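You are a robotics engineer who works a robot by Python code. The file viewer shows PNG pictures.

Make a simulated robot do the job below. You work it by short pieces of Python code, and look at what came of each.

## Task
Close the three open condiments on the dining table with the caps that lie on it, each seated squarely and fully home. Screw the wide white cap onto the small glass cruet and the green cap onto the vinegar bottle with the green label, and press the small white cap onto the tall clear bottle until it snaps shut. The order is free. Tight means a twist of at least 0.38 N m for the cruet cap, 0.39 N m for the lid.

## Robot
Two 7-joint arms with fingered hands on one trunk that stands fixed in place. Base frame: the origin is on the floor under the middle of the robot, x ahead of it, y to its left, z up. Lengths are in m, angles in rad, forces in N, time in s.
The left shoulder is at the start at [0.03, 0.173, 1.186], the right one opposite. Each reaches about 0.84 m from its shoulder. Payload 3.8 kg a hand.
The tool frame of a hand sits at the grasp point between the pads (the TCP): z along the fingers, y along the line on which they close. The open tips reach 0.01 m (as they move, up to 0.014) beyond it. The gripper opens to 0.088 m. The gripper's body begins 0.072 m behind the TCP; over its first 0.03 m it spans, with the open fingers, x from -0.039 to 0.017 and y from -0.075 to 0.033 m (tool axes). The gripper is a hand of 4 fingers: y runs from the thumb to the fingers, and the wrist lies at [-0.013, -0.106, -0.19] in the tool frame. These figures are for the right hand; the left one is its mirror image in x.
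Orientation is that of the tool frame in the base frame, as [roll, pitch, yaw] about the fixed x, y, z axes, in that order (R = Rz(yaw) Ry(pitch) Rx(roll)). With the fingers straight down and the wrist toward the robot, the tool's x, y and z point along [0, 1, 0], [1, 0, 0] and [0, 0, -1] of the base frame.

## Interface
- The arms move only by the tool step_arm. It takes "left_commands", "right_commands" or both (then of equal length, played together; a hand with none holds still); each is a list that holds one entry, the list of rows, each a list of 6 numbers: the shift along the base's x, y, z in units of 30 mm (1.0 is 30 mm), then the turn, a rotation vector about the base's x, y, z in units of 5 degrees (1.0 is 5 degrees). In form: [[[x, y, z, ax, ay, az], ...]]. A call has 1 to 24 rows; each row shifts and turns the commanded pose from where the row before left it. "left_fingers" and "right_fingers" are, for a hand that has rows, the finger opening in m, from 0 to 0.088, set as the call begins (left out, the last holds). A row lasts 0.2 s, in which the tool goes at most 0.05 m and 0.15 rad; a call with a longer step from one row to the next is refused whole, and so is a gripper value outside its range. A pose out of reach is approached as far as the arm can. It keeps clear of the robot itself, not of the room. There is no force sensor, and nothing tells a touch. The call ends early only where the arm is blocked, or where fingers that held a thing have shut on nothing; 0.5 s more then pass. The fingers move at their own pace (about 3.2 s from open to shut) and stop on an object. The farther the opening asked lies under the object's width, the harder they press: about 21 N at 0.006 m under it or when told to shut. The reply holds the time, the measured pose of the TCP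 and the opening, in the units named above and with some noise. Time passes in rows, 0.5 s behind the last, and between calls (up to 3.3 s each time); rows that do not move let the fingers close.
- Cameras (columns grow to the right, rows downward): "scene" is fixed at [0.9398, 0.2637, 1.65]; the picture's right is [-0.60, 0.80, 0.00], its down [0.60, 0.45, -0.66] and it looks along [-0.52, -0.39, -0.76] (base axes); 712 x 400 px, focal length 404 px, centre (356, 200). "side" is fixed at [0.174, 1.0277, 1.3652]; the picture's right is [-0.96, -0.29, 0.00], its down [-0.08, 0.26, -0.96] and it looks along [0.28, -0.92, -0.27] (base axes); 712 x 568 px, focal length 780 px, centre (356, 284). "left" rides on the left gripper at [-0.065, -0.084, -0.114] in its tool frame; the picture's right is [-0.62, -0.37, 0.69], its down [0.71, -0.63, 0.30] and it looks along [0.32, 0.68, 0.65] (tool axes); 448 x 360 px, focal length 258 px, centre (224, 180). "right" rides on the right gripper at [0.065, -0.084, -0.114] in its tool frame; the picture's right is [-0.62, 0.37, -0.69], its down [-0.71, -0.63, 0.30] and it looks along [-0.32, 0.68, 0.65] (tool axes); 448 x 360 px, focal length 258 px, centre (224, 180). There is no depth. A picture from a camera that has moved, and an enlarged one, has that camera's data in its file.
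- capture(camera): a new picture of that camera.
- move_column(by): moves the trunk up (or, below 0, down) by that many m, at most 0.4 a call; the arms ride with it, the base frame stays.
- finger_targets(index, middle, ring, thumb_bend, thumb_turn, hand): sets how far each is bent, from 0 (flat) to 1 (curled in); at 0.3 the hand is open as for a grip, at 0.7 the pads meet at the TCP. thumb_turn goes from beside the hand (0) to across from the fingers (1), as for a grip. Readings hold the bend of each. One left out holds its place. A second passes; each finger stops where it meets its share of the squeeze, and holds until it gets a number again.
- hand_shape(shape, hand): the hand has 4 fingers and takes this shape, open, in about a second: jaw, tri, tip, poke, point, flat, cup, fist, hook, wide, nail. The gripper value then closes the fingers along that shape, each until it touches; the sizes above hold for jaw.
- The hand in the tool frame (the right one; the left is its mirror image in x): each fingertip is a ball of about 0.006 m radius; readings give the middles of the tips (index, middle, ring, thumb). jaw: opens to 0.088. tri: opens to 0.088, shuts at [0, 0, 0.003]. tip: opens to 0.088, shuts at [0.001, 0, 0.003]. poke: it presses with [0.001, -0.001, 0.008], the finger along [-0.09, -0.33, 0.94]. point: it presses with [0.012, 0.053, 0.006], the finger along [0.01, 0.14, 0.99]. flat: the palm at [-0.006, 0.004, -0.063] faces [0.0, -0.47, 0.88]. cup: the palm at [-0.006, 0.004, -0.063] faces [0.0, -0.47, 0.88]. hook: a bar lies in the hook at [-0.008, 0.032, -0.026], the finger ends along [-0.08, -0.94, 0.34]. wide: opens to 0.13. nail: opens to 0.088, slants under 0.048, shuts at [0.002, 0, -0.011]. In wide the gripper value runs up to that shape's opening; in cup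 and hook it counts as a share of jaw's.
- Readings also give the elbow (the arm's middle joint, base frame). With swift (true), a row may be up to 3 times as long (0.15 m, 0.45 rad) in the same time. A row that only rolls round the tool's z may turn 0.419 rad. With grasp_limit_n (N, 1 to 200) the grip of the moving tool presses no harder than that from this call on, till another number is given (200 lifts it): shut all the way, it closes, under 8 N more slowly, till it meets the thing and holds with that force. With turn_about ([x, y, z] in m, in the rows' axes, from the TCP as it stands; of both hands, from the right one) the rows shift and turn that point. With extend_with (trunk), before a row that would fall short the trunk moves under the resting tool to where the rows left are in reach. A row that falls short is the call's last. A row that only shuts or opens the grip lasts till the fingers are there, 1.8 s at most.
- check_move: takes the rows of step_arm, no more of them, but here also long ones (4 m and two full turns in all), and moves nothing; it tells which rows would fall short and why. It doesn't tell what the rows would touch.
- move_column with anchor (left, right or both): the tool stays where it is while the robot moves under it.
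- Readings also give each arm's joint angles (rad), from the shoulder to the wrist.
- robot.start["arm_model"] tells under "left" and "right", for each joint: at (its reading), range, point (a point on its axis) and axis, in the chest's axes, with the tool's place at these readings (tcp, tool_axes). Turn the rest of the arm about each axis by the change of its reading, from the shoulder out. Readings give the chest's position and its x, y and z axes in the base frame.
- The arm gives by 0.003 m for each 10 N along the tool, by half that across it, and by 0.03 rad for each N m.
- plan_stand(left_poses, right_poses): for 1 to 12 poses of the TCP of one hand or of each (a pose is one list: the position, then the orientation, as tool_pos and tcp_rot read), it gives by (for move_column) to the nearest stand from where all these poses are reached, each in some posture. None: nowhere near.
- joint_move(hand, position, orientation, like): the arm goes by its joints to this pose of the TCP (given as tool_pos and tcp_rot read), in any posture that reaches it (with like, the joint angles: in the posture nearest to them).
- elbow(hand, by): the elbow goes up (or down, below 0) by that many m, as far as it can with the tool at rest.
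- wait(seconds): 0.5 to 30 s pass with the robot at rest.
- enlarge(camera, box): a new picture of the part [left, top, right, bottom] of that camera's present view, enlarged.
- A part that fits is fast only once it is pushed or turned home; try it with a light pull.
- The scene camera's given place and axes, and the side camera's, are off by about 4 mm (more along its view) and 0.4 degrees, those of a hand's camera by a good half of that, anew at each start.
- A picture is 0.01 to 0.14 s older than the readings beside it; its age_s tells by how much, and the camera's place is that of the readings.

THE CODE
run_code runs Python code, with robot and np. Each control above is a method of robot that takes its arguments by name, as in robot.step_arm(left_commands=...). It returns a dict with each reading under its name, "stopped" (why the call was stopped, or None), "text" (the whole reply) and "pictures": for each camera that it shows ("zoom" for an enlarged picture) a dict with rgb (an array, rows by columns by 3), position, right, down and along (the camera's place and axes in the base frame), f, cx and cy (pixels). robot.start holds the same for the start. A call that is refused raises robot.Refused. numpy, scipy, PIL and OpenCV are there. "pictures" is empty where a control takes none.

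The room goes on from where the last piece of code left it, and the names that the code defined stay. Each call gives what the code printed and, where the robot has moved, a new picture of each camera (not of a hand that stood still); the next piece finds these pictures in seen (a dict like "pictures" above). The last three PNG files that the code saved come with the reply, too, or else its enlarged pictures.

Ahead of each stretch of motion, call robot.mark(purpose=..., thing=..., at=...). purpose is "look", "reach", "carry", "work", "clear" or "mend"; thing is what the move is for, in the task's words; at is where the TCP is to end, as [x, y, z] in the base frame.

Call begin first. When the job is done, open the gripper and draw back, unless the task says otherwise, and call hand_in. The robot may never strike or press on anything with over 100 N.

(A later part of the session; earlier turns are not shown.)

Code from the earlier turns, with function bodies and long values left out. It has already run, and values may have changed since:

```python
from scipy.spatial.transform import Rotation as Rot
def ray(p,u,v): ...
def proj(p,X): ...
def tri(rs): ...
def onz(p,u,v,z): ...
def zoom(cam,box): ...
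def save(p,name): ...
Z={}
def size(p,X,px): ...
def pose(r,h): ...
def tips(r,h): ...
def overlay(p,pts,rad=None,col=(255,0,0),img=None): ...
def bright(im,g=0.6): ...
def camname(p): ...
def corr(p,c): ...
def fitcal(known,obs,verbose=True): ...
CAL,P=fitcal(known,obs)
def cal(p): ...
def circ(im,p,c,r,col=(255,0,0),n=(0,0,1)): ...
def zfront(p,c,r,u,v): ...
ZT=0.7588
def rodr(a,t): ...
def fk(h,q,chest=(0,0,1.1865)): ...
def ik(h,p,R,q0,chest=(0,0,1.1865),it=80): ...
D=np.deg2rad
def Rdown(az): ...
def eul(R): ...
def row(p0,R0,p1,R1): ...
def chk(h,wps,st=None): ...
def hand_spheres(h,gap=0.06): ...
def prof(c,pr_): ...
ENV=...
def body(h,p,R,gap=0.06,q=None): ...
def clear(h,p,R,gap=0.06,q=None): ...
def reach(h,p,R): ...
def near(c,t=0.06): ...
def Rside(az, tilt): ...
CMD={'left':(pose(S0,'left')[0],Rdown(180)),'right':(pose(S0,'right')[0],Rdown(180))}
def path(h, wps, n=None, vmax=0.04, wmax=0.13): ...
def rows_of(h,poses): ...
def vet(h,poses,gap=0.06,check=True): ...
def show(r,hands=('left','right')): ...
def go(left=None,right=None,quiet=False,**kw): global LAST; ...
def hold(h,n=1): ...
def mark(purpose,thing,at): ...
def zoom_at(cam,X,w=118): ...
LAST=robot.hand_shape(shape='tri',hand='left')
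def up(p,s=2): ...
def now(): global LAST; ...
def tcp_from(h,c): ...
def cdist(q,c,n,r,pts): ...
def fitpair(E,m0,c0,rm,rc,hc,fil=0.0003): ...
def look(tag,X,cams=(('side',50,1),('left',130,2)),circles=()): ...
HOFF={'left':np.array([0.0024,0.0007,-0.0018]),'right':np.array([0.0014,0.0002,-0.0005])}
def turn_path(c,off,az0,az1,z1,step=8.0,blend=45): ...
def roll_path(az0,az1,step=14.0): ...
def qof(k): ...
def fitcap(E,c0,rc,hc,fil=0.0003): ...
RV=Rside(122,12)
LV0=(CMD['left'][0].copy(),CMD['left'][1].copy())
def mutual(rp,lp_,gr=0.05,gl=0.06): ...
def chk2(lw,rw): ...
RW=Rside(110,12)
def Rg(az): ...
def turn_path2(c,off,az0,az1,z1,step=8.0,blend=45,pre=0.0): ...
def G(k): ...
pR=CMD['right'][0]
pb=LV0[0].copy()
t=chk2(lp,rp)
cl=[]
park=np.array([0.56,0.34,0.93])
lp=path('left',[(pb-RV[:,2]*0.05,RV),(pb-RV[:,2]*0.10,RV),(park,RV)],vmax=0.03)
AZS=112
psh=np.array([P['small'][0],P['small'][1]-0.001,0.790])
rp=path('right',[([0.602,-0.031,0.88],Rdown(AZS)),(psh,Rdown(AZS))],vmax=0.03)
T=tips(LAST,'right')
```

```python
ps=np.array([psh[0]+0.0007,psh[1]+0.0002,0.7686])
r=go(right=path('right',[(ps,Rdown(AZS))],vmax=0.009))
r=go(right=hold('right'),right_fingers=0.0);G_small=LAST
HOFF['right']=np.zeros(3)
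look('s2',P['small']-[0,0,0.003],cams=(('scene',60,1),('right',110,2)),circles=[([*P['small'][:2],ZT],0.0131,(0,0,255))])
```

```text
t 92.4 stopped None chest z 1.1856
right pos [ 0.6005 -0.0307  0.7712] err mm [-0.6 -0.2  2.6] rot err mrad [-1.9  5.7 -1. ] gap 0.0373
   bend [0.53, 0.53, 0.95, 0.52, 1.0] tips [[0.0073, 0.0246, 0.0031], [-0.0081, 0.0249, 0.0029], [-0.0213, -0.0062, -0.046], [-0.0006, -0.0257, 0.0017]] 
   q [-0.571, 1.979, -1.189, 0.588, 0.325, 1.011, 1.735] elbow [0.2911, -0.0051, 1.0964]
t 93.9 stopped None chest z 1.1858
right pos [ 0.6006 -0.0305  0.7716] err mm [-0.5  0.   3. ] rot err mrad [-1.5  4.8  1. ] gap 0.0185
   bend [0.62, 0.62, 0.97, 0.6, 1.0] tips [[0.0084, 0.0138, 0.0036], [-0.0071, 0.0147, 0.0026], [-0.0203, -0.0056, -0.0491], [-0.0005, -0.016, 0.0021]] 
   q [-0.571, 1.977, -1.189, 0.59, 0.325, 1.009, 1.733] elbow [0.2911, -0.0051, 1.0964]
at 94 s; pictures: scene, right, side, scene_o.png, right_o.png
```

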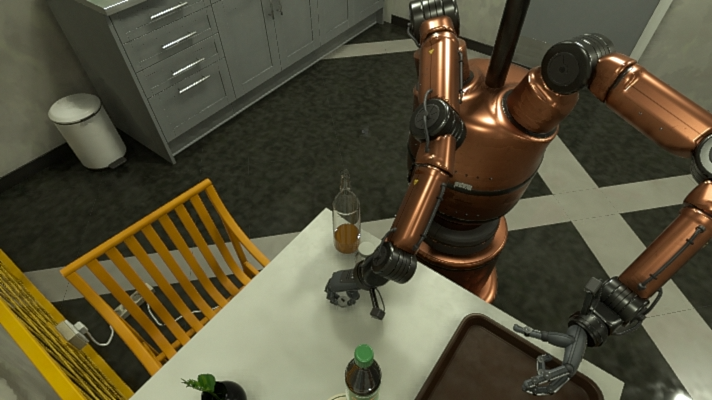

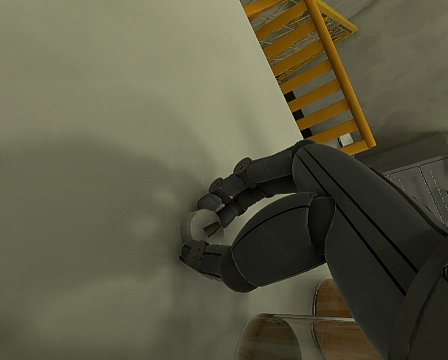

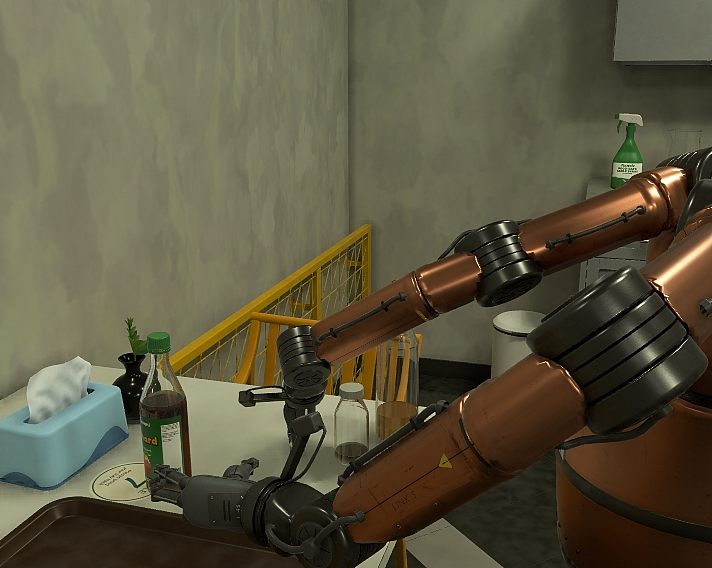

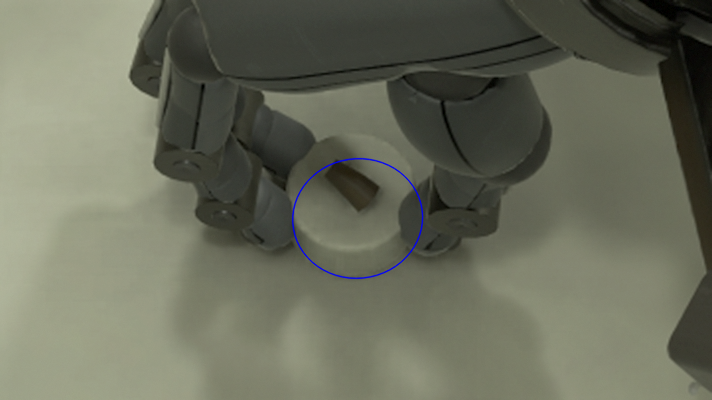

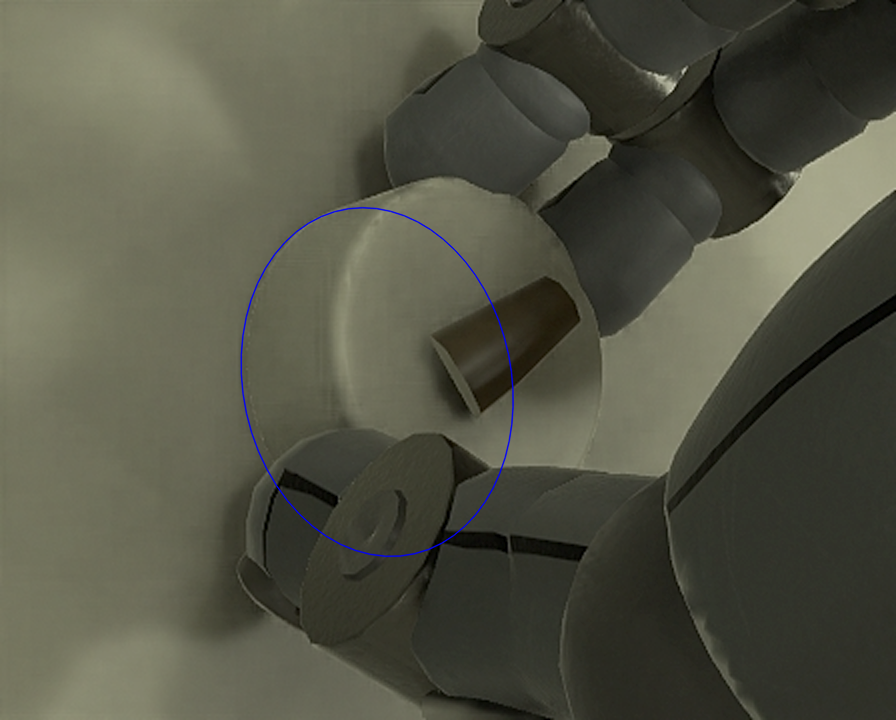

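```python
AZT=165;MT=P['tall'].copy()
pt=np.array([MT[0],MT[1]-0.001,1.044])
cp=path('right',[([0.602,-0.031,0.83],Rdown(113)),([0.59,-0.045,0.95],Rdown(125)),([0.52,-0.095,1.065],Rdown(150)),(pt+[0.003,0.001,0.02],Rdown(AZT)),(pt,Rdown(AZT))],vmax=0.03)
vet('right',cp,0.02)
for p,R in cp: print(p,near(clear('right',p,R,0.02)))
m=min(clear('right',p,R,0.02)['tall'] for p,R in cp[:-2])
if m>0.018:
    mark('carry','small white cap',pt-[0,0,0.012])
    r=go(right=cp)
    look('t1',MT+[0,0,0.006],cams=(('side',50,1),('scene',50,1),('right',120,2)),circles=[])
```

```text
right 16 rows; max step 0.03461619625282623 0.11745553936789442 {'tall': 0.004, 'cru': 0.018, 'vin': 0.064, 'vase': 0.237, 'tray': 0.154, 'tissue': 0.233, 'table': 0.007} q [-1.0864  0.7495 -1.0602  2.2427 -0.0485 -0.0543  0.5406]
every row is in reach
right fingertips at the last pose, as now bent (base frame): [[0.475, -0.122, 1.043], [0.472, -0.137, 1.043], [0.448, -0.145, 1.096], [0.444, -0.122, 1.044]]
[ 0.6014 -0.0305  0.7778] {'cru': 0.018}
[ 0.6019 -0.0307  0.8052] {'cru': 0.03}
[ 0.602  -0.0311  0.8344] {'cru': 0.046}
[ 0.6008 -0.0327  0.864 ] {'cru': 0.053}
[ 0.5982 -0.0359  0.8938] {'cru': 0.056}
[ 0.5945 -0.0401  0.9228] {}
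[ 0.59  -0.045  0.95 ] {}
[ 0.5826 -0.0516  0.9788] {}
[ 0.5705 -0.0608  1.0099] {}
[ 0.555  -0.0719  1.0381] {}
[ 0.5372 -0.0839  1.0582] {}
[ 0.5182 -0.0961  1.065 ] {'tall': 0.049}
[ 0.4887 -0.1127  1.0648] {'tall': 0.027}
[ 0.464  -0.1255  1.0641] {'tall': 0.024}
[ 0.46   -0.1269  1.0519] {'tall': 0.012}
[ 0.4597 -0.127   1.044 ] {'tall': 0.004}
t 97.6 stopped None chest z 1.1862
right pos [ 0.4575 -0.1262  1.0462] err mm [-2.2  0.8  2.2] rot err mrad [-1.7  5.2 -3. ] gap 0.0164
   bend [0.63, 0.62, 1.0, 0.6, 1.0] tips [[0.0081, 0.0131, 0.004], [-0.0088, 0.015, 0.0035], [-0.0214, -0.0028, -0.0545], [-0.0015, -0.0167, 0.0028]] 
   q [-1.103, 0.745, -1.07, 2.248, -0.007, -0.04, 0.501] elbow [0.1612, -0.071, 1.4639]
at 98 s; pictures: scene, right, side, side_o.png, scene_o.png, right_o.png
```

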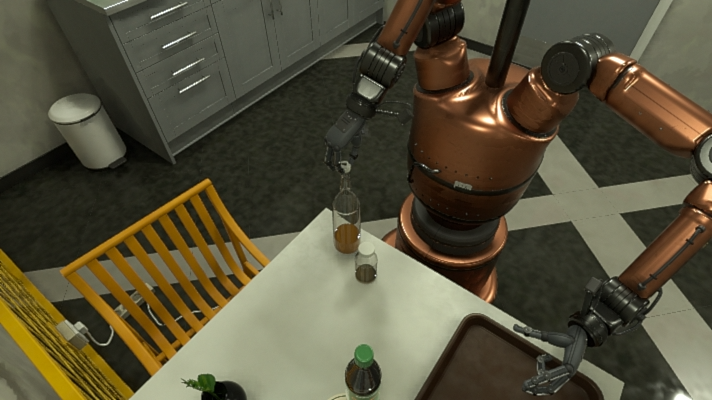

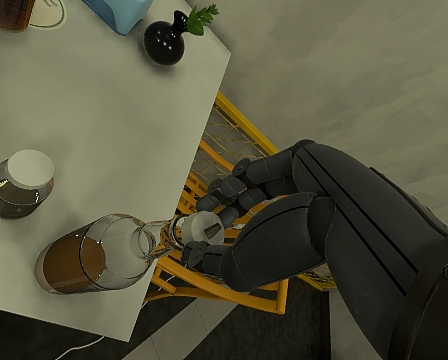

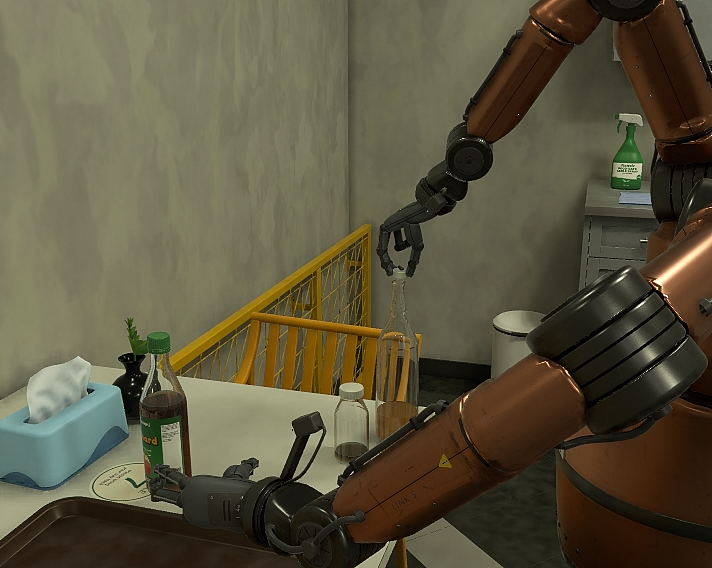

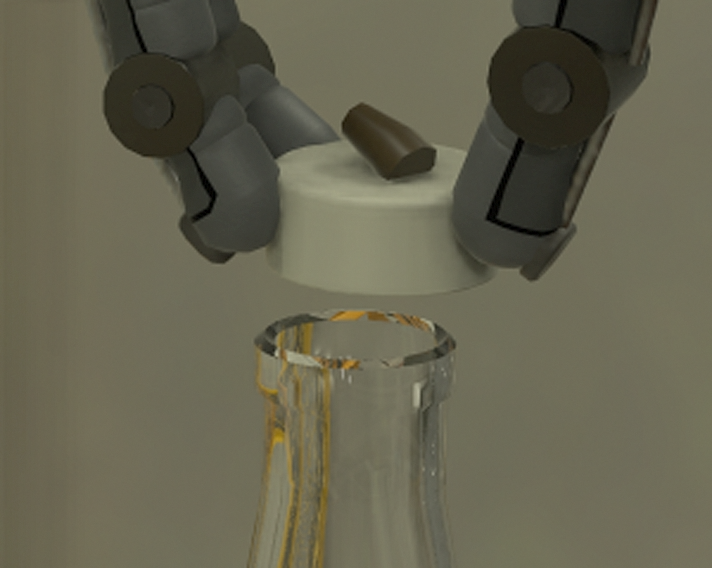

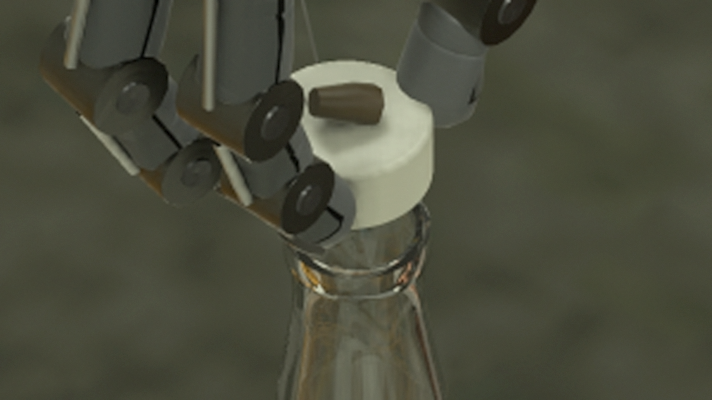

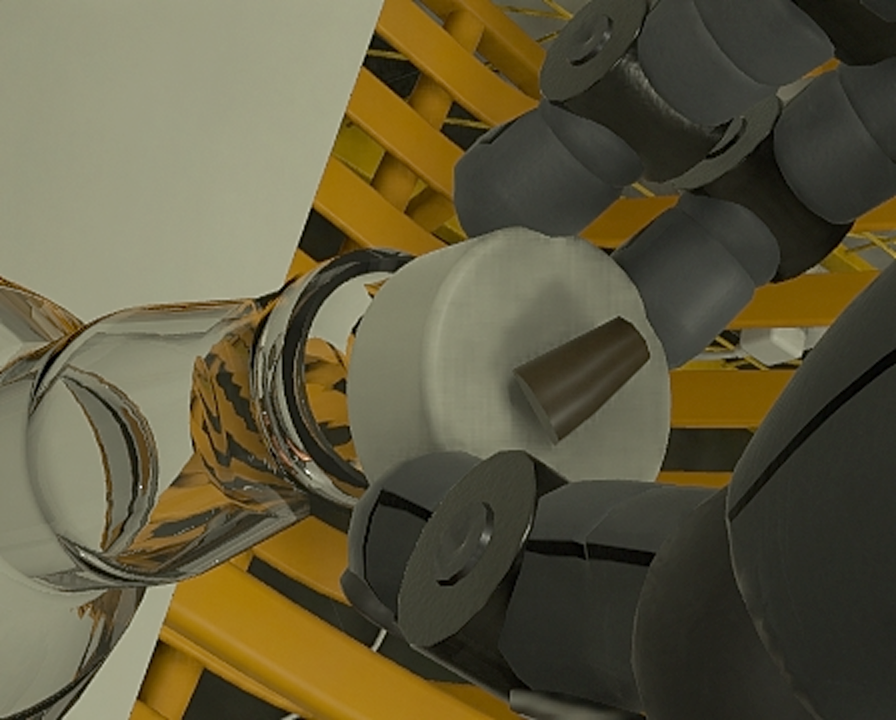

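```python
E={'t1_side':{'m':[(254,343),(456,345),(355,310),(290,317),(420,318),(355,370),(290,363),(420,364)],'b':[(266,262),(300,286),(380,295),(450,290),(485,281)],'t':[(300,148),(340,141),(450,147)]},
't1_scene':{'m':[(430,218),(422,245),(395,269),(355,277),(320,271),(295,254)],'b':[(433,170),(420,200),(390,221),(355,230)],'t':[(300,70),(345,60),(390,68),(433,120)]},
't1_right':{'m':[(281,370),(292,310),(325,265),(370,248),(295,435),(330,478)],'b':[(347,390),(355,335),(380,287),(353,440),(368,482)],'t':[(515,227),(600,250),(650,320),(670,400),(660,470)]}}
F4=fitpair(E,MT,MT+[-0.003,0,0.009],0.0112,0.0131,0.0105,fil=0.0004)
```

```text
cost 30.9 n 59 
mouth [ 0.4594 -0.1263  1.0263] tilt [-0.0183  0.018 ] [0.0121 0.0093] 
cap bottom [ 0.457  -0.1304  1.0346] tilt [-0.0009  0.0273] [0.0121 0.018 ] 
sizes [0.0111 0.0133 0.0105] cam offs [-0.0005 -0.0004  0.0016] 
cap-mouth mm [-2.3965 -4.0396  8.3441]
at 98 s; pictures: none, as the robot has not moved
```

```python
p1=CMD['right'][0]+[0.0024,0.0038,-0.005]
r=go(right=path('right',[(p1,Rdown(AZT))],n=3))
look('t2',MT+[0,0,0.004],cams=(('side',50,1),('scene',50,1),('right',120,2)),circles=[])
```

```text
t 98.4 stopped None chest z 1.1862
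right pos [ 0.4609 -0.1219  1.0422] err mm [-1.2  1.3  3.2] rot err mrad [-0.7  5.  -4. ] gap 0.017
   bend [0.63, 0.62, 1.0, 0.6, 1.0] tips [[0.0081, 0.0131, 0.004], [-0.0081, 0.0162, 0.0032], [-0.0214, -0.0028, -0.0545], [-0.0002, -0.0164, 0.0013]] 
   q [-1.091, 0.764, -1.052, 2.234, 0.002, -0.044, 0.51] elbow [0.1664, -0.0667, 1.4622]
at 98 s; pictures: scene, right, side, side_o.png, scene_o.png, right_o.png
```

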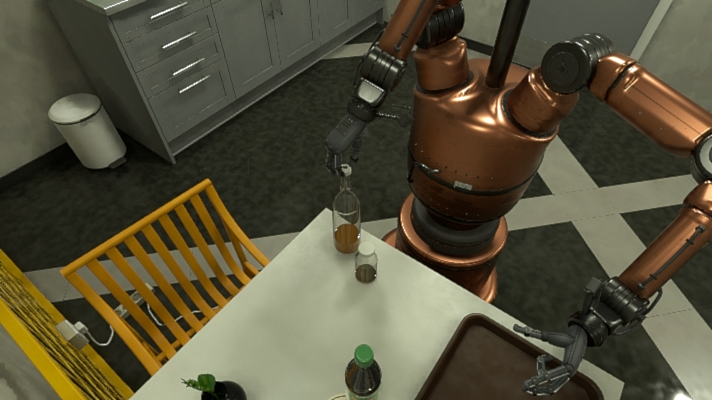

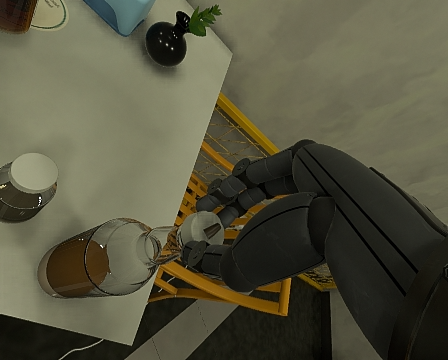

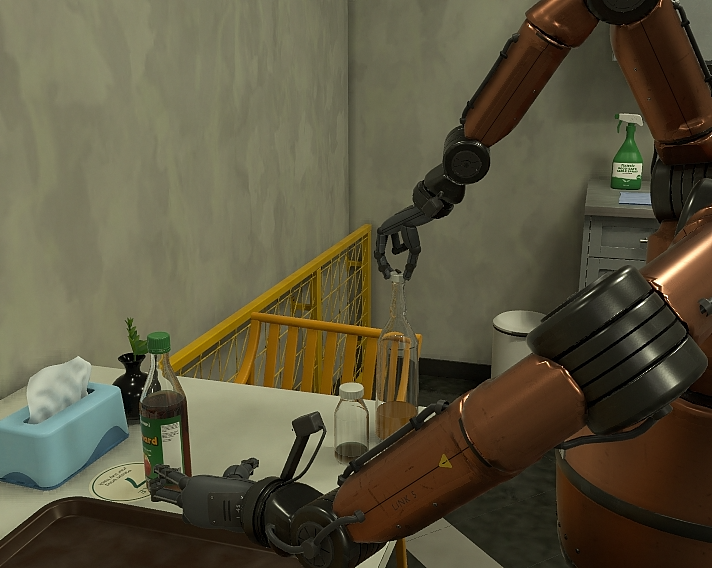

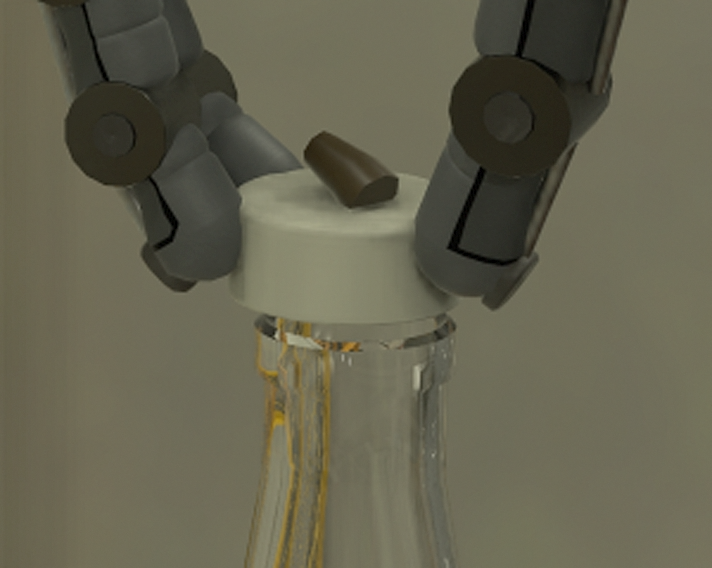

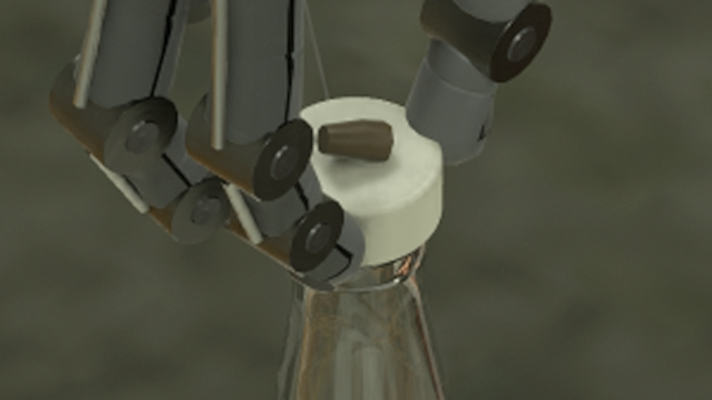

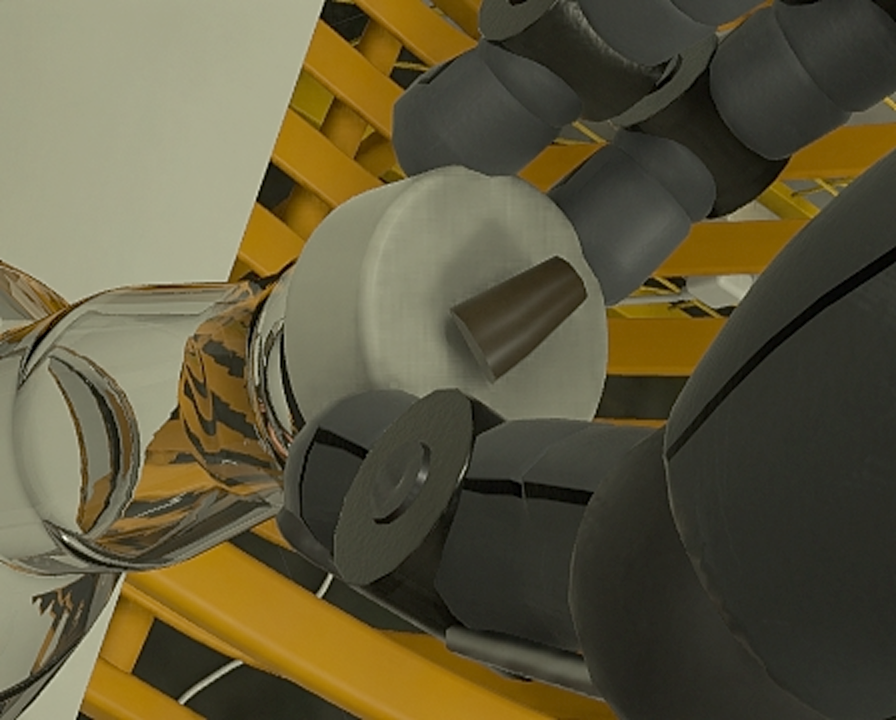

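```python
a,_=tri([ray(cal(Z['t1_side']),361,102),ray(cal(Z['t1_scene']),309,90)])
b,_=tri([ray(cal(Z['t2_side']),323,130),ray(cal(Z['t2_scene']),318,127)])
cb2=F4[2]+b-a;print((b-a)*1000,(cb2-F4[0])*1000)
```

```text
[ 3.2736  4.106  -4.4678] [0.8771 0.0664 3.8763]
at 98 s; pictures: none, as the robot has not moved
```

```python
p1=CMD['right'][0]+[-0.0008,0,-0.002];p2=p1+[0,0,-0.011]
mark('work','small white cap',p2-[0,0,0.005])
r=go(right=path('right',[(p1,Rdown(AZT)),(p2,Rdown(AZT))],vmax=0.003))
Mt=F4[0].copy()
look('t3',MT+[0,0,0.004],cams=(('side',50,1),('scene',50,1),('right',120,2)),circles=[(Mt,0.0111,(255,0,0)),(Mt-[0,0,0.009],0.0133,(0,0,255))])
```

```text
t 100.0 stopped None chest z 1.1858
right pos [ 0.4613 -0.1232  1.032 ] err mm [0. 0. 6.] rot err mrad [-1.1 -0.3 -4. ] gap 0.0179
   bend [0.64, 0.64, 1.0, 0.58, 1.0] tips [[0.0081, 0.0131, 0.004], [-0.0071, 0.0144, 0.0018], [-0.0214, -0.0028, -0.0545], [0.0014, -0.017, 0.0023]] 
   q [-1.063, 0.785, -1.028, 2.239, 0.009, -0.084, 0.515] elbow [0.1763, -0.0644, 1.4562]
at 100 s; pictures: scene, right, side, side_o.png, scene_o.png, right_o.png
```

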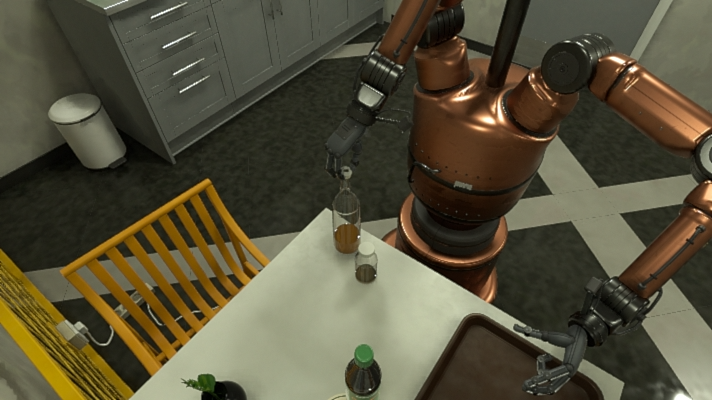

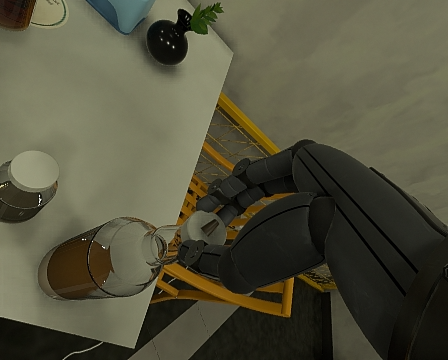

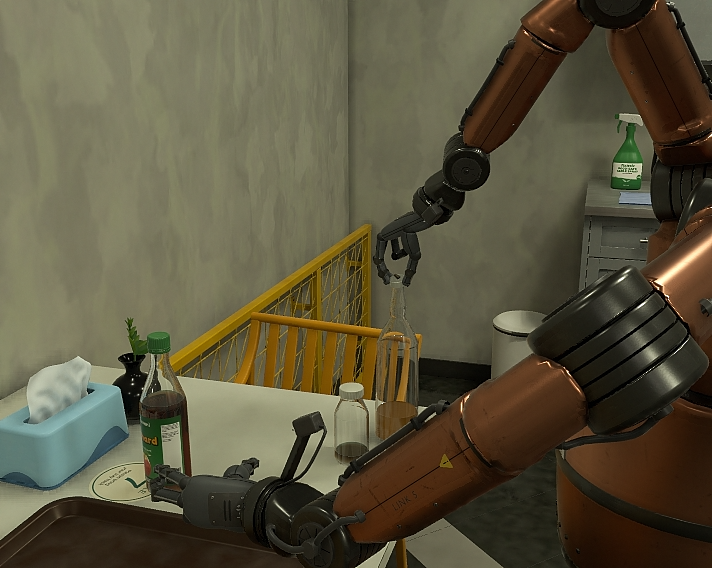

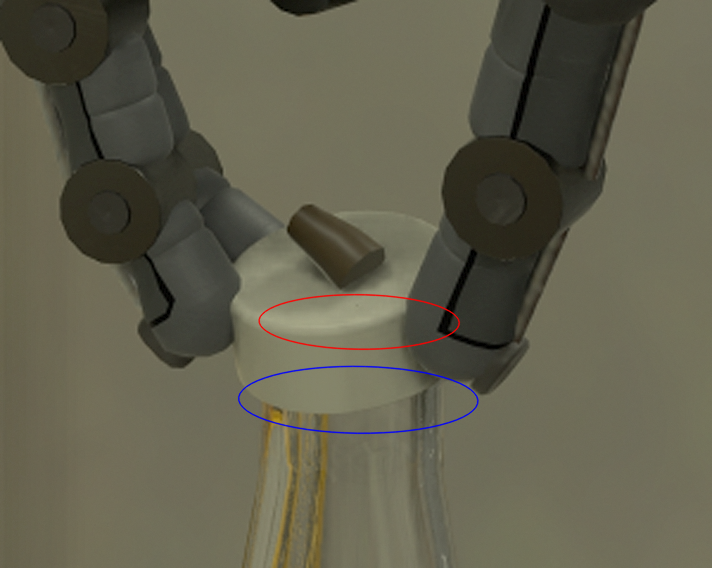

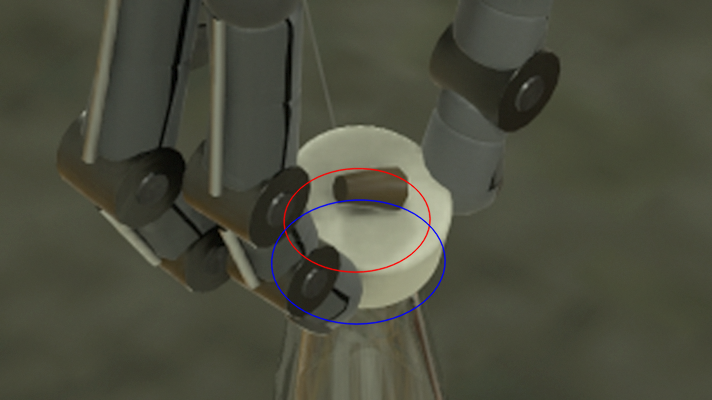

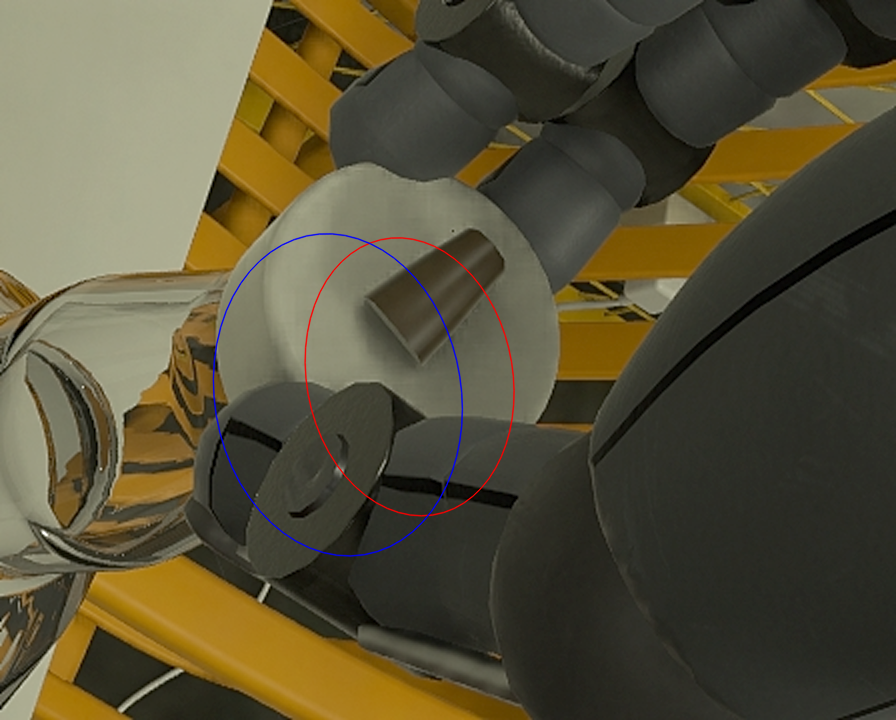

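```python
HOFF['right']=np.array([-0.0005,-0.0004,0.0016])
x=fitcap({'t3_side':{'b':[(236,378),(260,405),(310,415),(370,408),(410,392),(440,378)],'t':[(365,211),(410,220),(290,226),(250,250)]},
 't3_scene':{'t':[(355,125),(310,140),(410,145),(452,205)],'b':[(375,308),(415,293),(443,255)]},
 't3_right':{'b':[(215,330),(228,280),(228,395)],'t':[(365,162),(480,188),(548,290),(560,350),(545,415)]}},Mt-[0,0,0.005],0.0133,0.0105,fil=0.0004)
print((x[:3]-Mt)*1000,np.rad2deg(np.arctan(np.linalg.norm(x[3:5]))))
n=np.r_[x[3:5],1];n/=np.linalg.norm(n)
for cam in('side','scene','right'):
    k='t3_'+cam;im=bright(Z[k]['rgb'],0.8);q=qof(k)
    circ(im,q,x[:3],x[5],(0,0,255),n);circ(im,q,x[:3]+n*x[6],x[5],(0,255,0),n);circ(im,q,Mt,0.0111);save(im,cam+'_o.png')
```

```text
cost 54.3 bottom [ 0.4599 -0.1256  1.0231] [0.0001 0.     0.0002] tilt [0.1201 0.2853] [0.0174 0.0193] size [0.0133 0.0106]
[ 0.5091  0.6814 -3.1642] 17.1977692809076
at 100 s; pictures: side_o.png, scene_o.png, right_o.png
```

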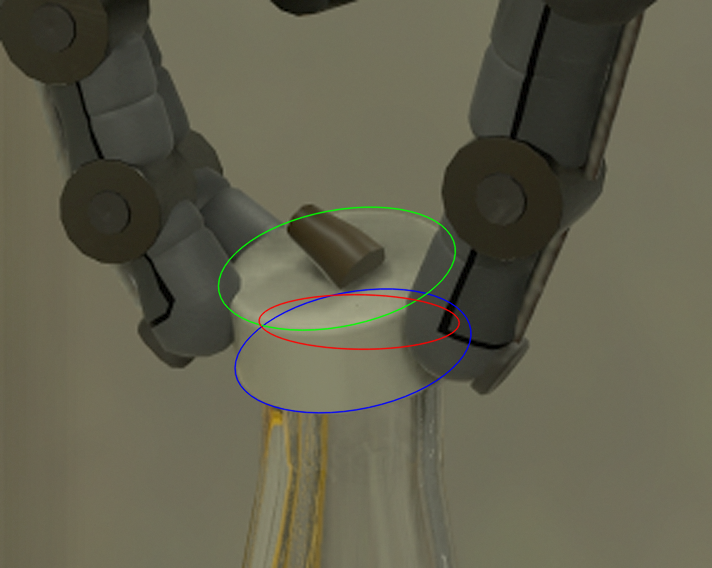

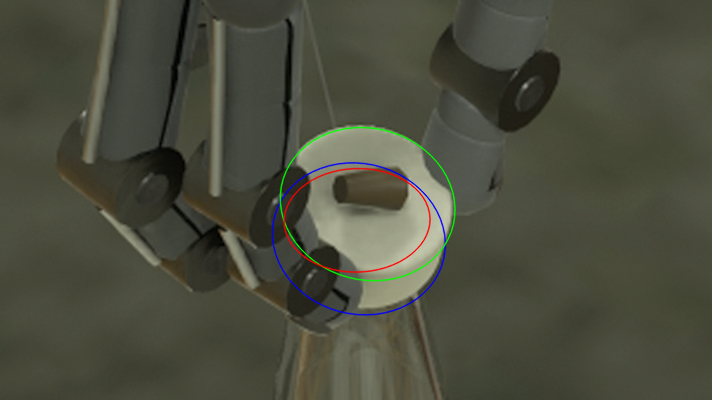

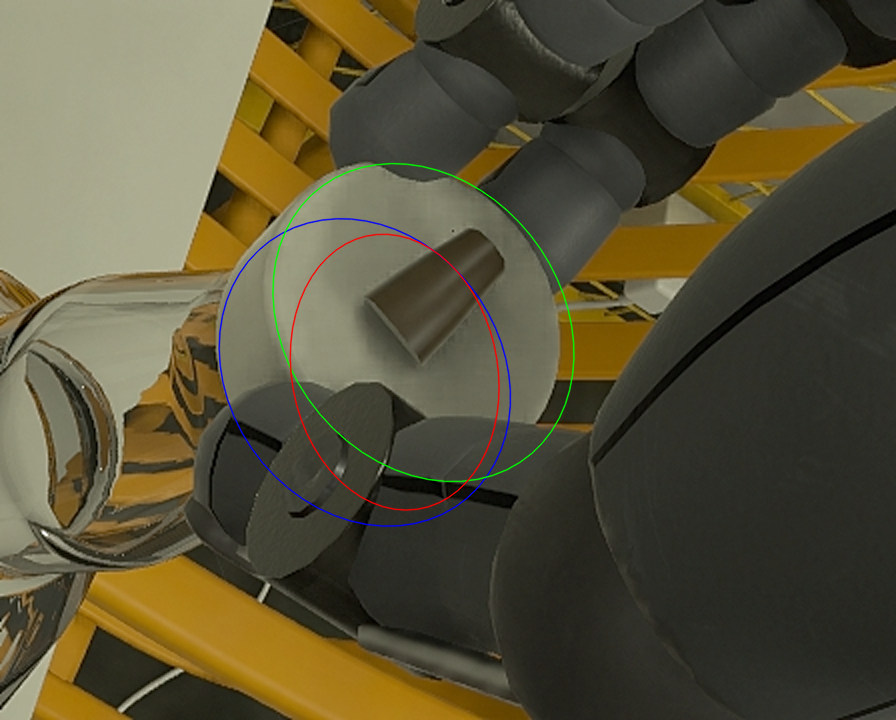

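```python
u=np.array([np.cos(D(247)),np.sin(D(247)),0])
p0=CMD['right'][0].copy();p1=p0+[0,0,0.004];p2=p1+u*0.0016+[0,0,0.0005]
mark('mend','small white cap',p2)
r=go(right=[(p0+[0,0,0.002],Rdown(AZT)),(p1,Rdown(AZT)),(p2,Rdown(AZT))])
look('t4',MT+[0,0,0.004],cams=(('side',50,1),('scene',50,1),('right',120,2)),circles=[(Mt,0.0111,(255,0,0))])
```

```text
t 101.1 stopped None chest z 1.1857
right pos [ 0.4604 -0.1237  1.0341] err mm [-0.2  1.   3.6] rot err mrad [-2.7  1.4 -4. ] gap 0.0181
   bend [0.64, 0.63, 1.0, 0.58, 1.0] tips [[0.0081, 0.0131, 0.004], [-0.0071, 0.0144, 0.0018], [-0.0214, -0.0028, -0.0545], [0.0014, -0.017, 0.0023]] 
   q [-1.073, 0.778, -1.037, 2.246, 0.007, -0.079, 0.511] elbow [0.1709, -0.0641, 1.4588]
at 101 s; pictures: scene, side, side_o.png, scene_o.png, right_o.png
```

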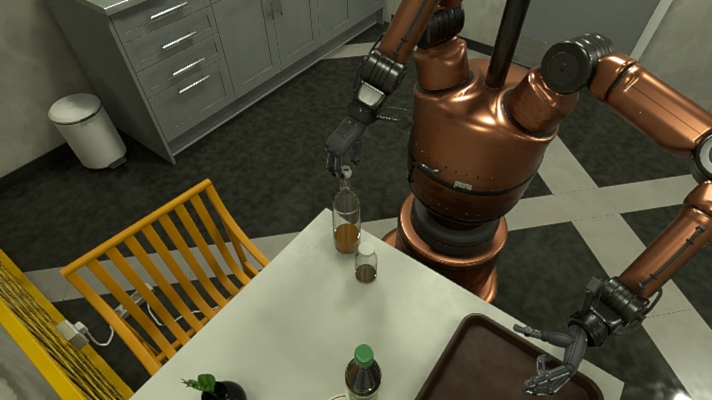

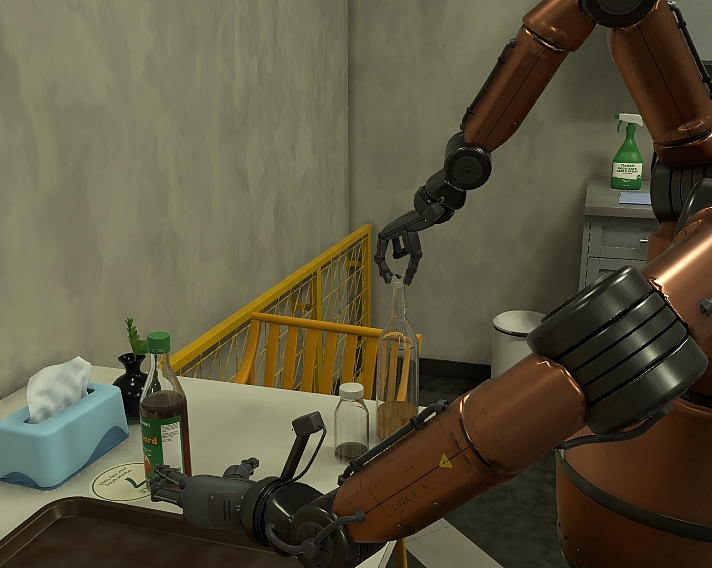

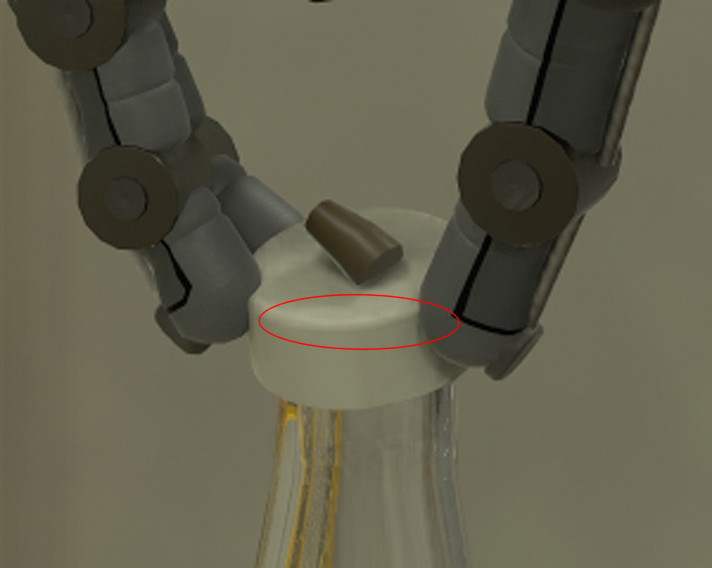

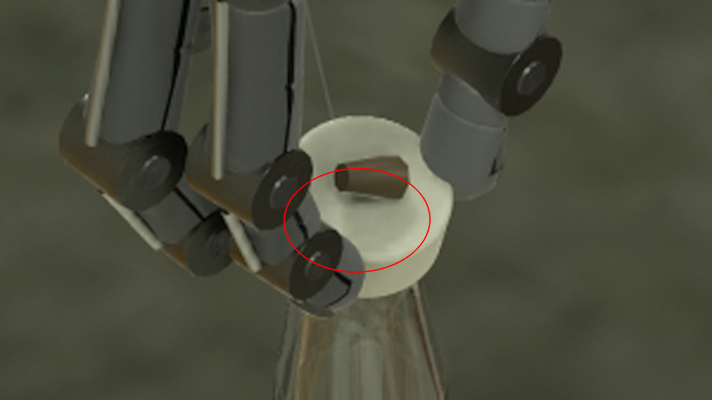

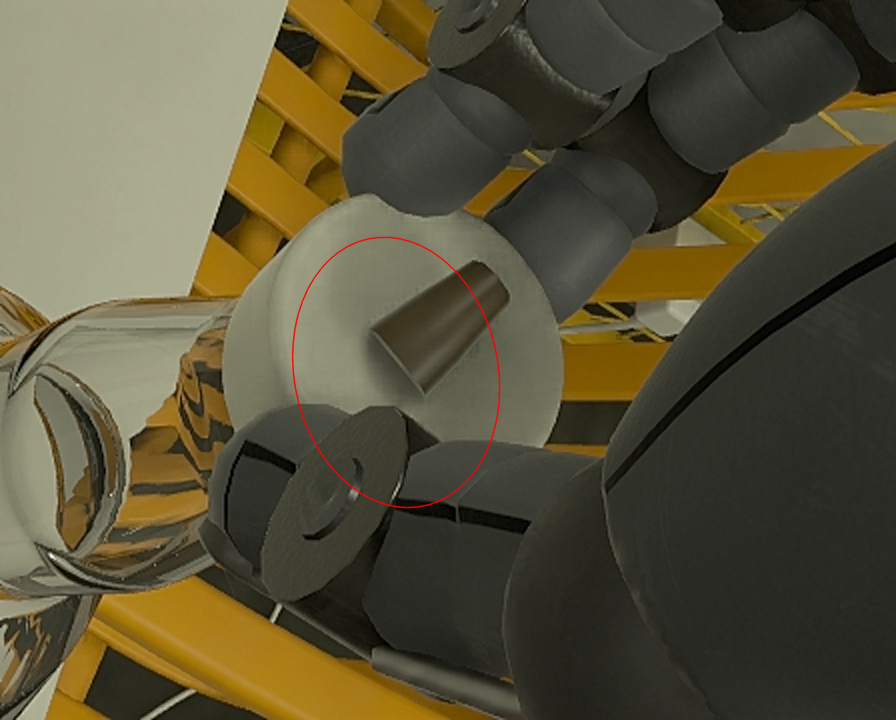

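```python
n=np.array([0.125,0.30,1]);n/=np.linalg.norm(n);ax=np.cross(n,[0,0,1]);ang=np.arcsin(np.linalg.norm(ax));ax/=np.linalg.norm(ax)
p0,R0=CMD['right'][0].copy(),CMD['right'][1].copy()
rel=np.array([-0.0025,-0.0035,-0.0105])   # cap bottom centre from the TCP
seq=[]
for s,sl in zip([0.05,0.2,0.4,0.6,0.8,0.95,1.0],[0.2,0.42,0.6,0.75,0.88,0.97,1.0]):
    Rc=Rot.from_rotvec(ax*ang*s).as_matrix()
    seq.append((p0+rel-Rc@rel+np.array([0.0009,0.0003,0.0075])*sl,Rc@R0))
print(np.rad2deg(ang),seq[-1][0]-p0,robot.check_move(right_commands=[rows_of('right',seq)])['text'])
mark('mend','small white cap',seq[-1][0])
r=go(right=seq)
look('t5',MT+[0,0,0.004],cams=(('side',50,1),('scene',50,1),('right',120,2)),circles=[])
```

```text
18.004161605913378 [-0.0004 -0.0029  0.0083] every row is in reach
right fingertips at the last pose, as now bent (base frame): [[0.475, -0.122, 1.041], [0.472, -0.136, 1.038], [0.446, -0.161, 1.087], [0.444, -0.12, 1.039]]
t 102.9 stopped None chest z 1.1857
right pos [ 0.4609 -0.1263  1.0417] err mm [0.7 1.3 2.9] rot err mrad [-2.7 -4.7 -4.4] gap 0.017
   bend [0.64, 0.62, 1.0, 0.6, 1.0] tips [[0.0081, 0.0131, 0.004], [-0.006, 0.015, 0.0029], [-0.0214, -0.0028, -0.0545], [0.0001, -0.0165, 0.0021]] 
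   q [-0.74, 0.517, -0.775, 2.361, -0.136, -0.346, 0.55] elbow [0.1789, -0.1665, 1.4767]
at 103 s; pictures: scene, right, side, side_o.png, scene_o.png, right_o.png
```

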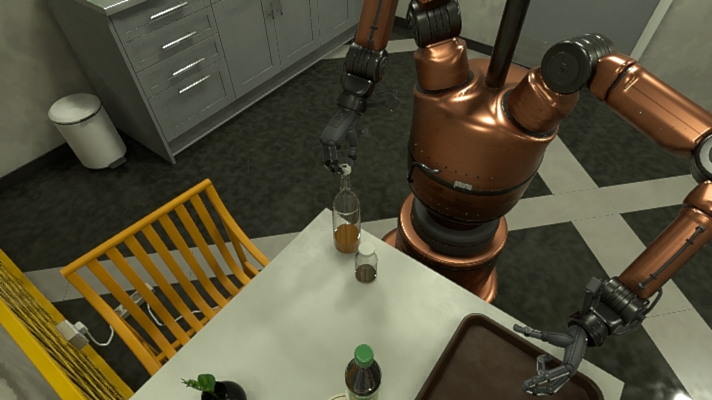

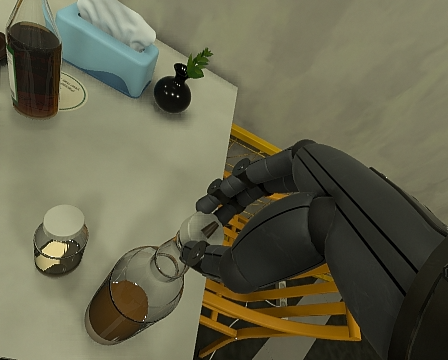

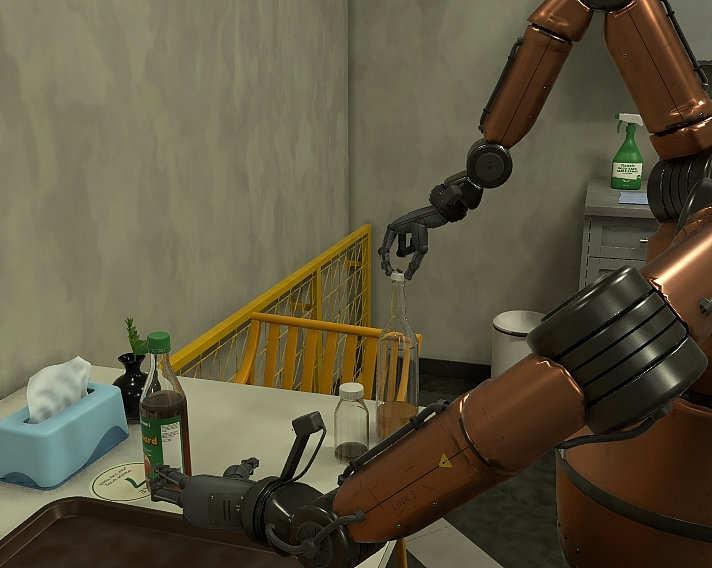

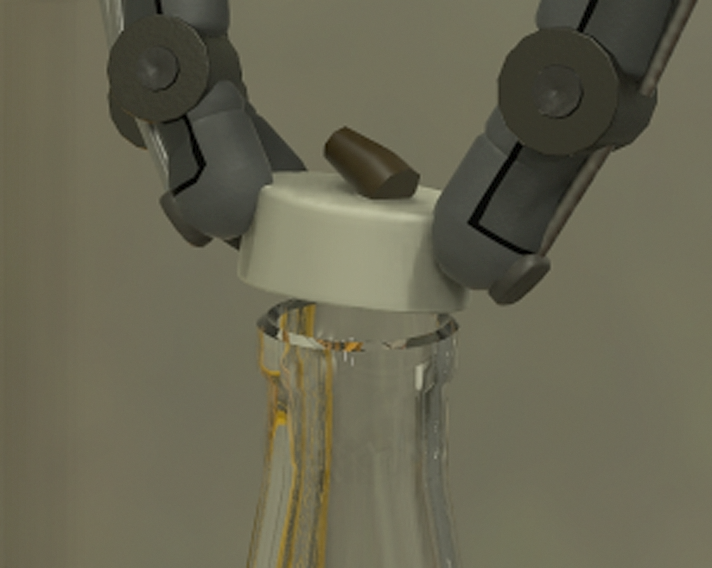

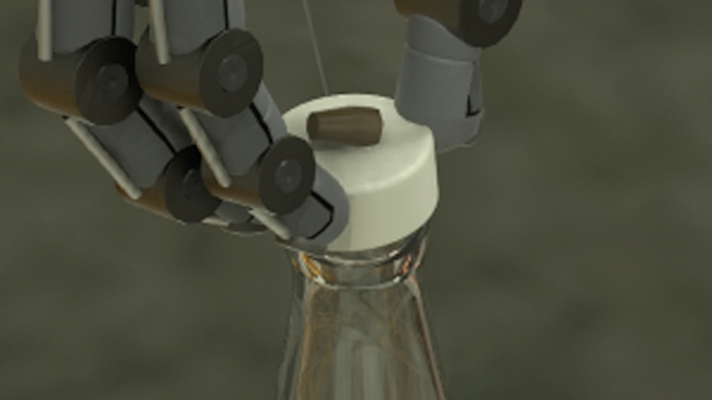

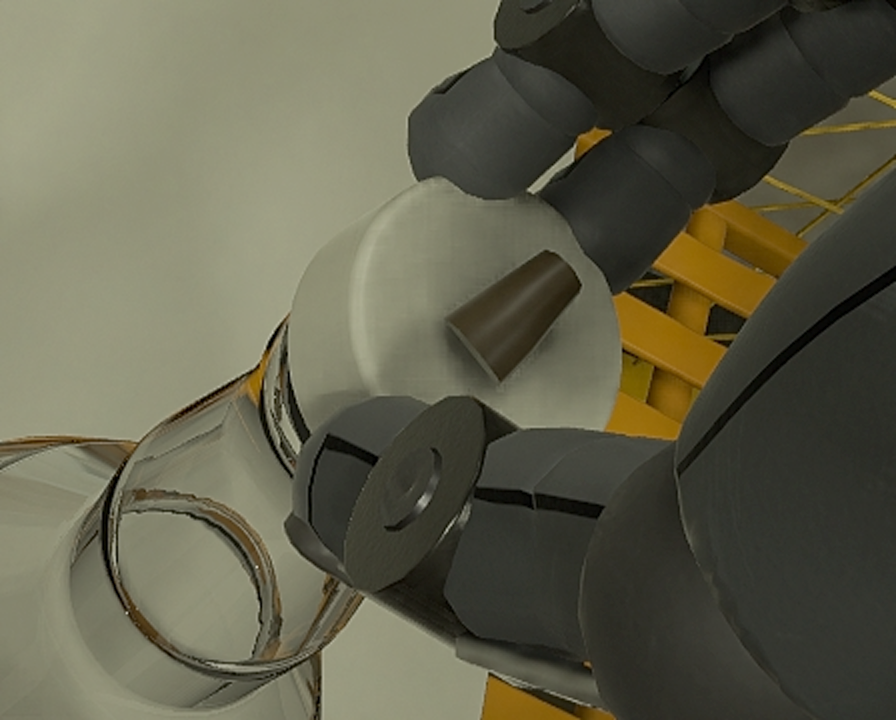

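```python
E={'t5_side':{'m':[(256,327),(459,327),(357,351),(292,344),(422,345),(290,300)],'b':[(238,272),(270,292),(330,305),(400,311),(455,311),(468,303)],'t':[(275,172),(330,173),(425,186)]},
't5_scene':{'m':[(428,224),(395,256),(355,264),(320,258)],'b':[(438,192),(425,222),(395,243),(355,251)],'t':[(285,113),(340,94),(390,98),(434,140)]},
't5_right':{'b':[(288,340),(297,280),(325,243),(297,395),(312,428)],'t':[(438,177),(540,198),(600,275),(620,350),(612,425)]}}
F5=fitpair(E,Mt,Mt+[0,0,0.004],0.0111,0.0131,0.0105,fil=0.0006)
m_,mn_,c_,cn_,rm_,rc_,hc_,Q=F5
for cam in('side','scene','right'):
    k='t5_'+cam;im=bright(Z[k]['rgb'],0.8);q=Q[k];nn=cn_/np.linalg.norm(cn_)
    circ(im,q,c_,rc_,(0,0,255),nn);circ(im,q,c_+nn*(hc_-0.0006),rc_-0.0006,(0,255,0),nn);circ(im,q,m_,rm_);save(im,cam+'_o.png')
```

```text
cost 47.1 n 50 
mouth [ 0.4591 -0.1268  1.0263] tilt [-0.0191  0.0192] [0.02   0.0215] 
cap bottom [ 0.4595 -0.1274  1.0304] tilt [-0.0763 -0.0889] [0.0106 0.0163] 
sizes [0.011  0.0134 0.0104] cam offs [-0.0009 -0.0021  0.0015] 
cap-mouth mm [ 0.3871 -0.6631  4.0872]
at 103 s; pictures: side_o.png, scene_o.png, right_o.png
```

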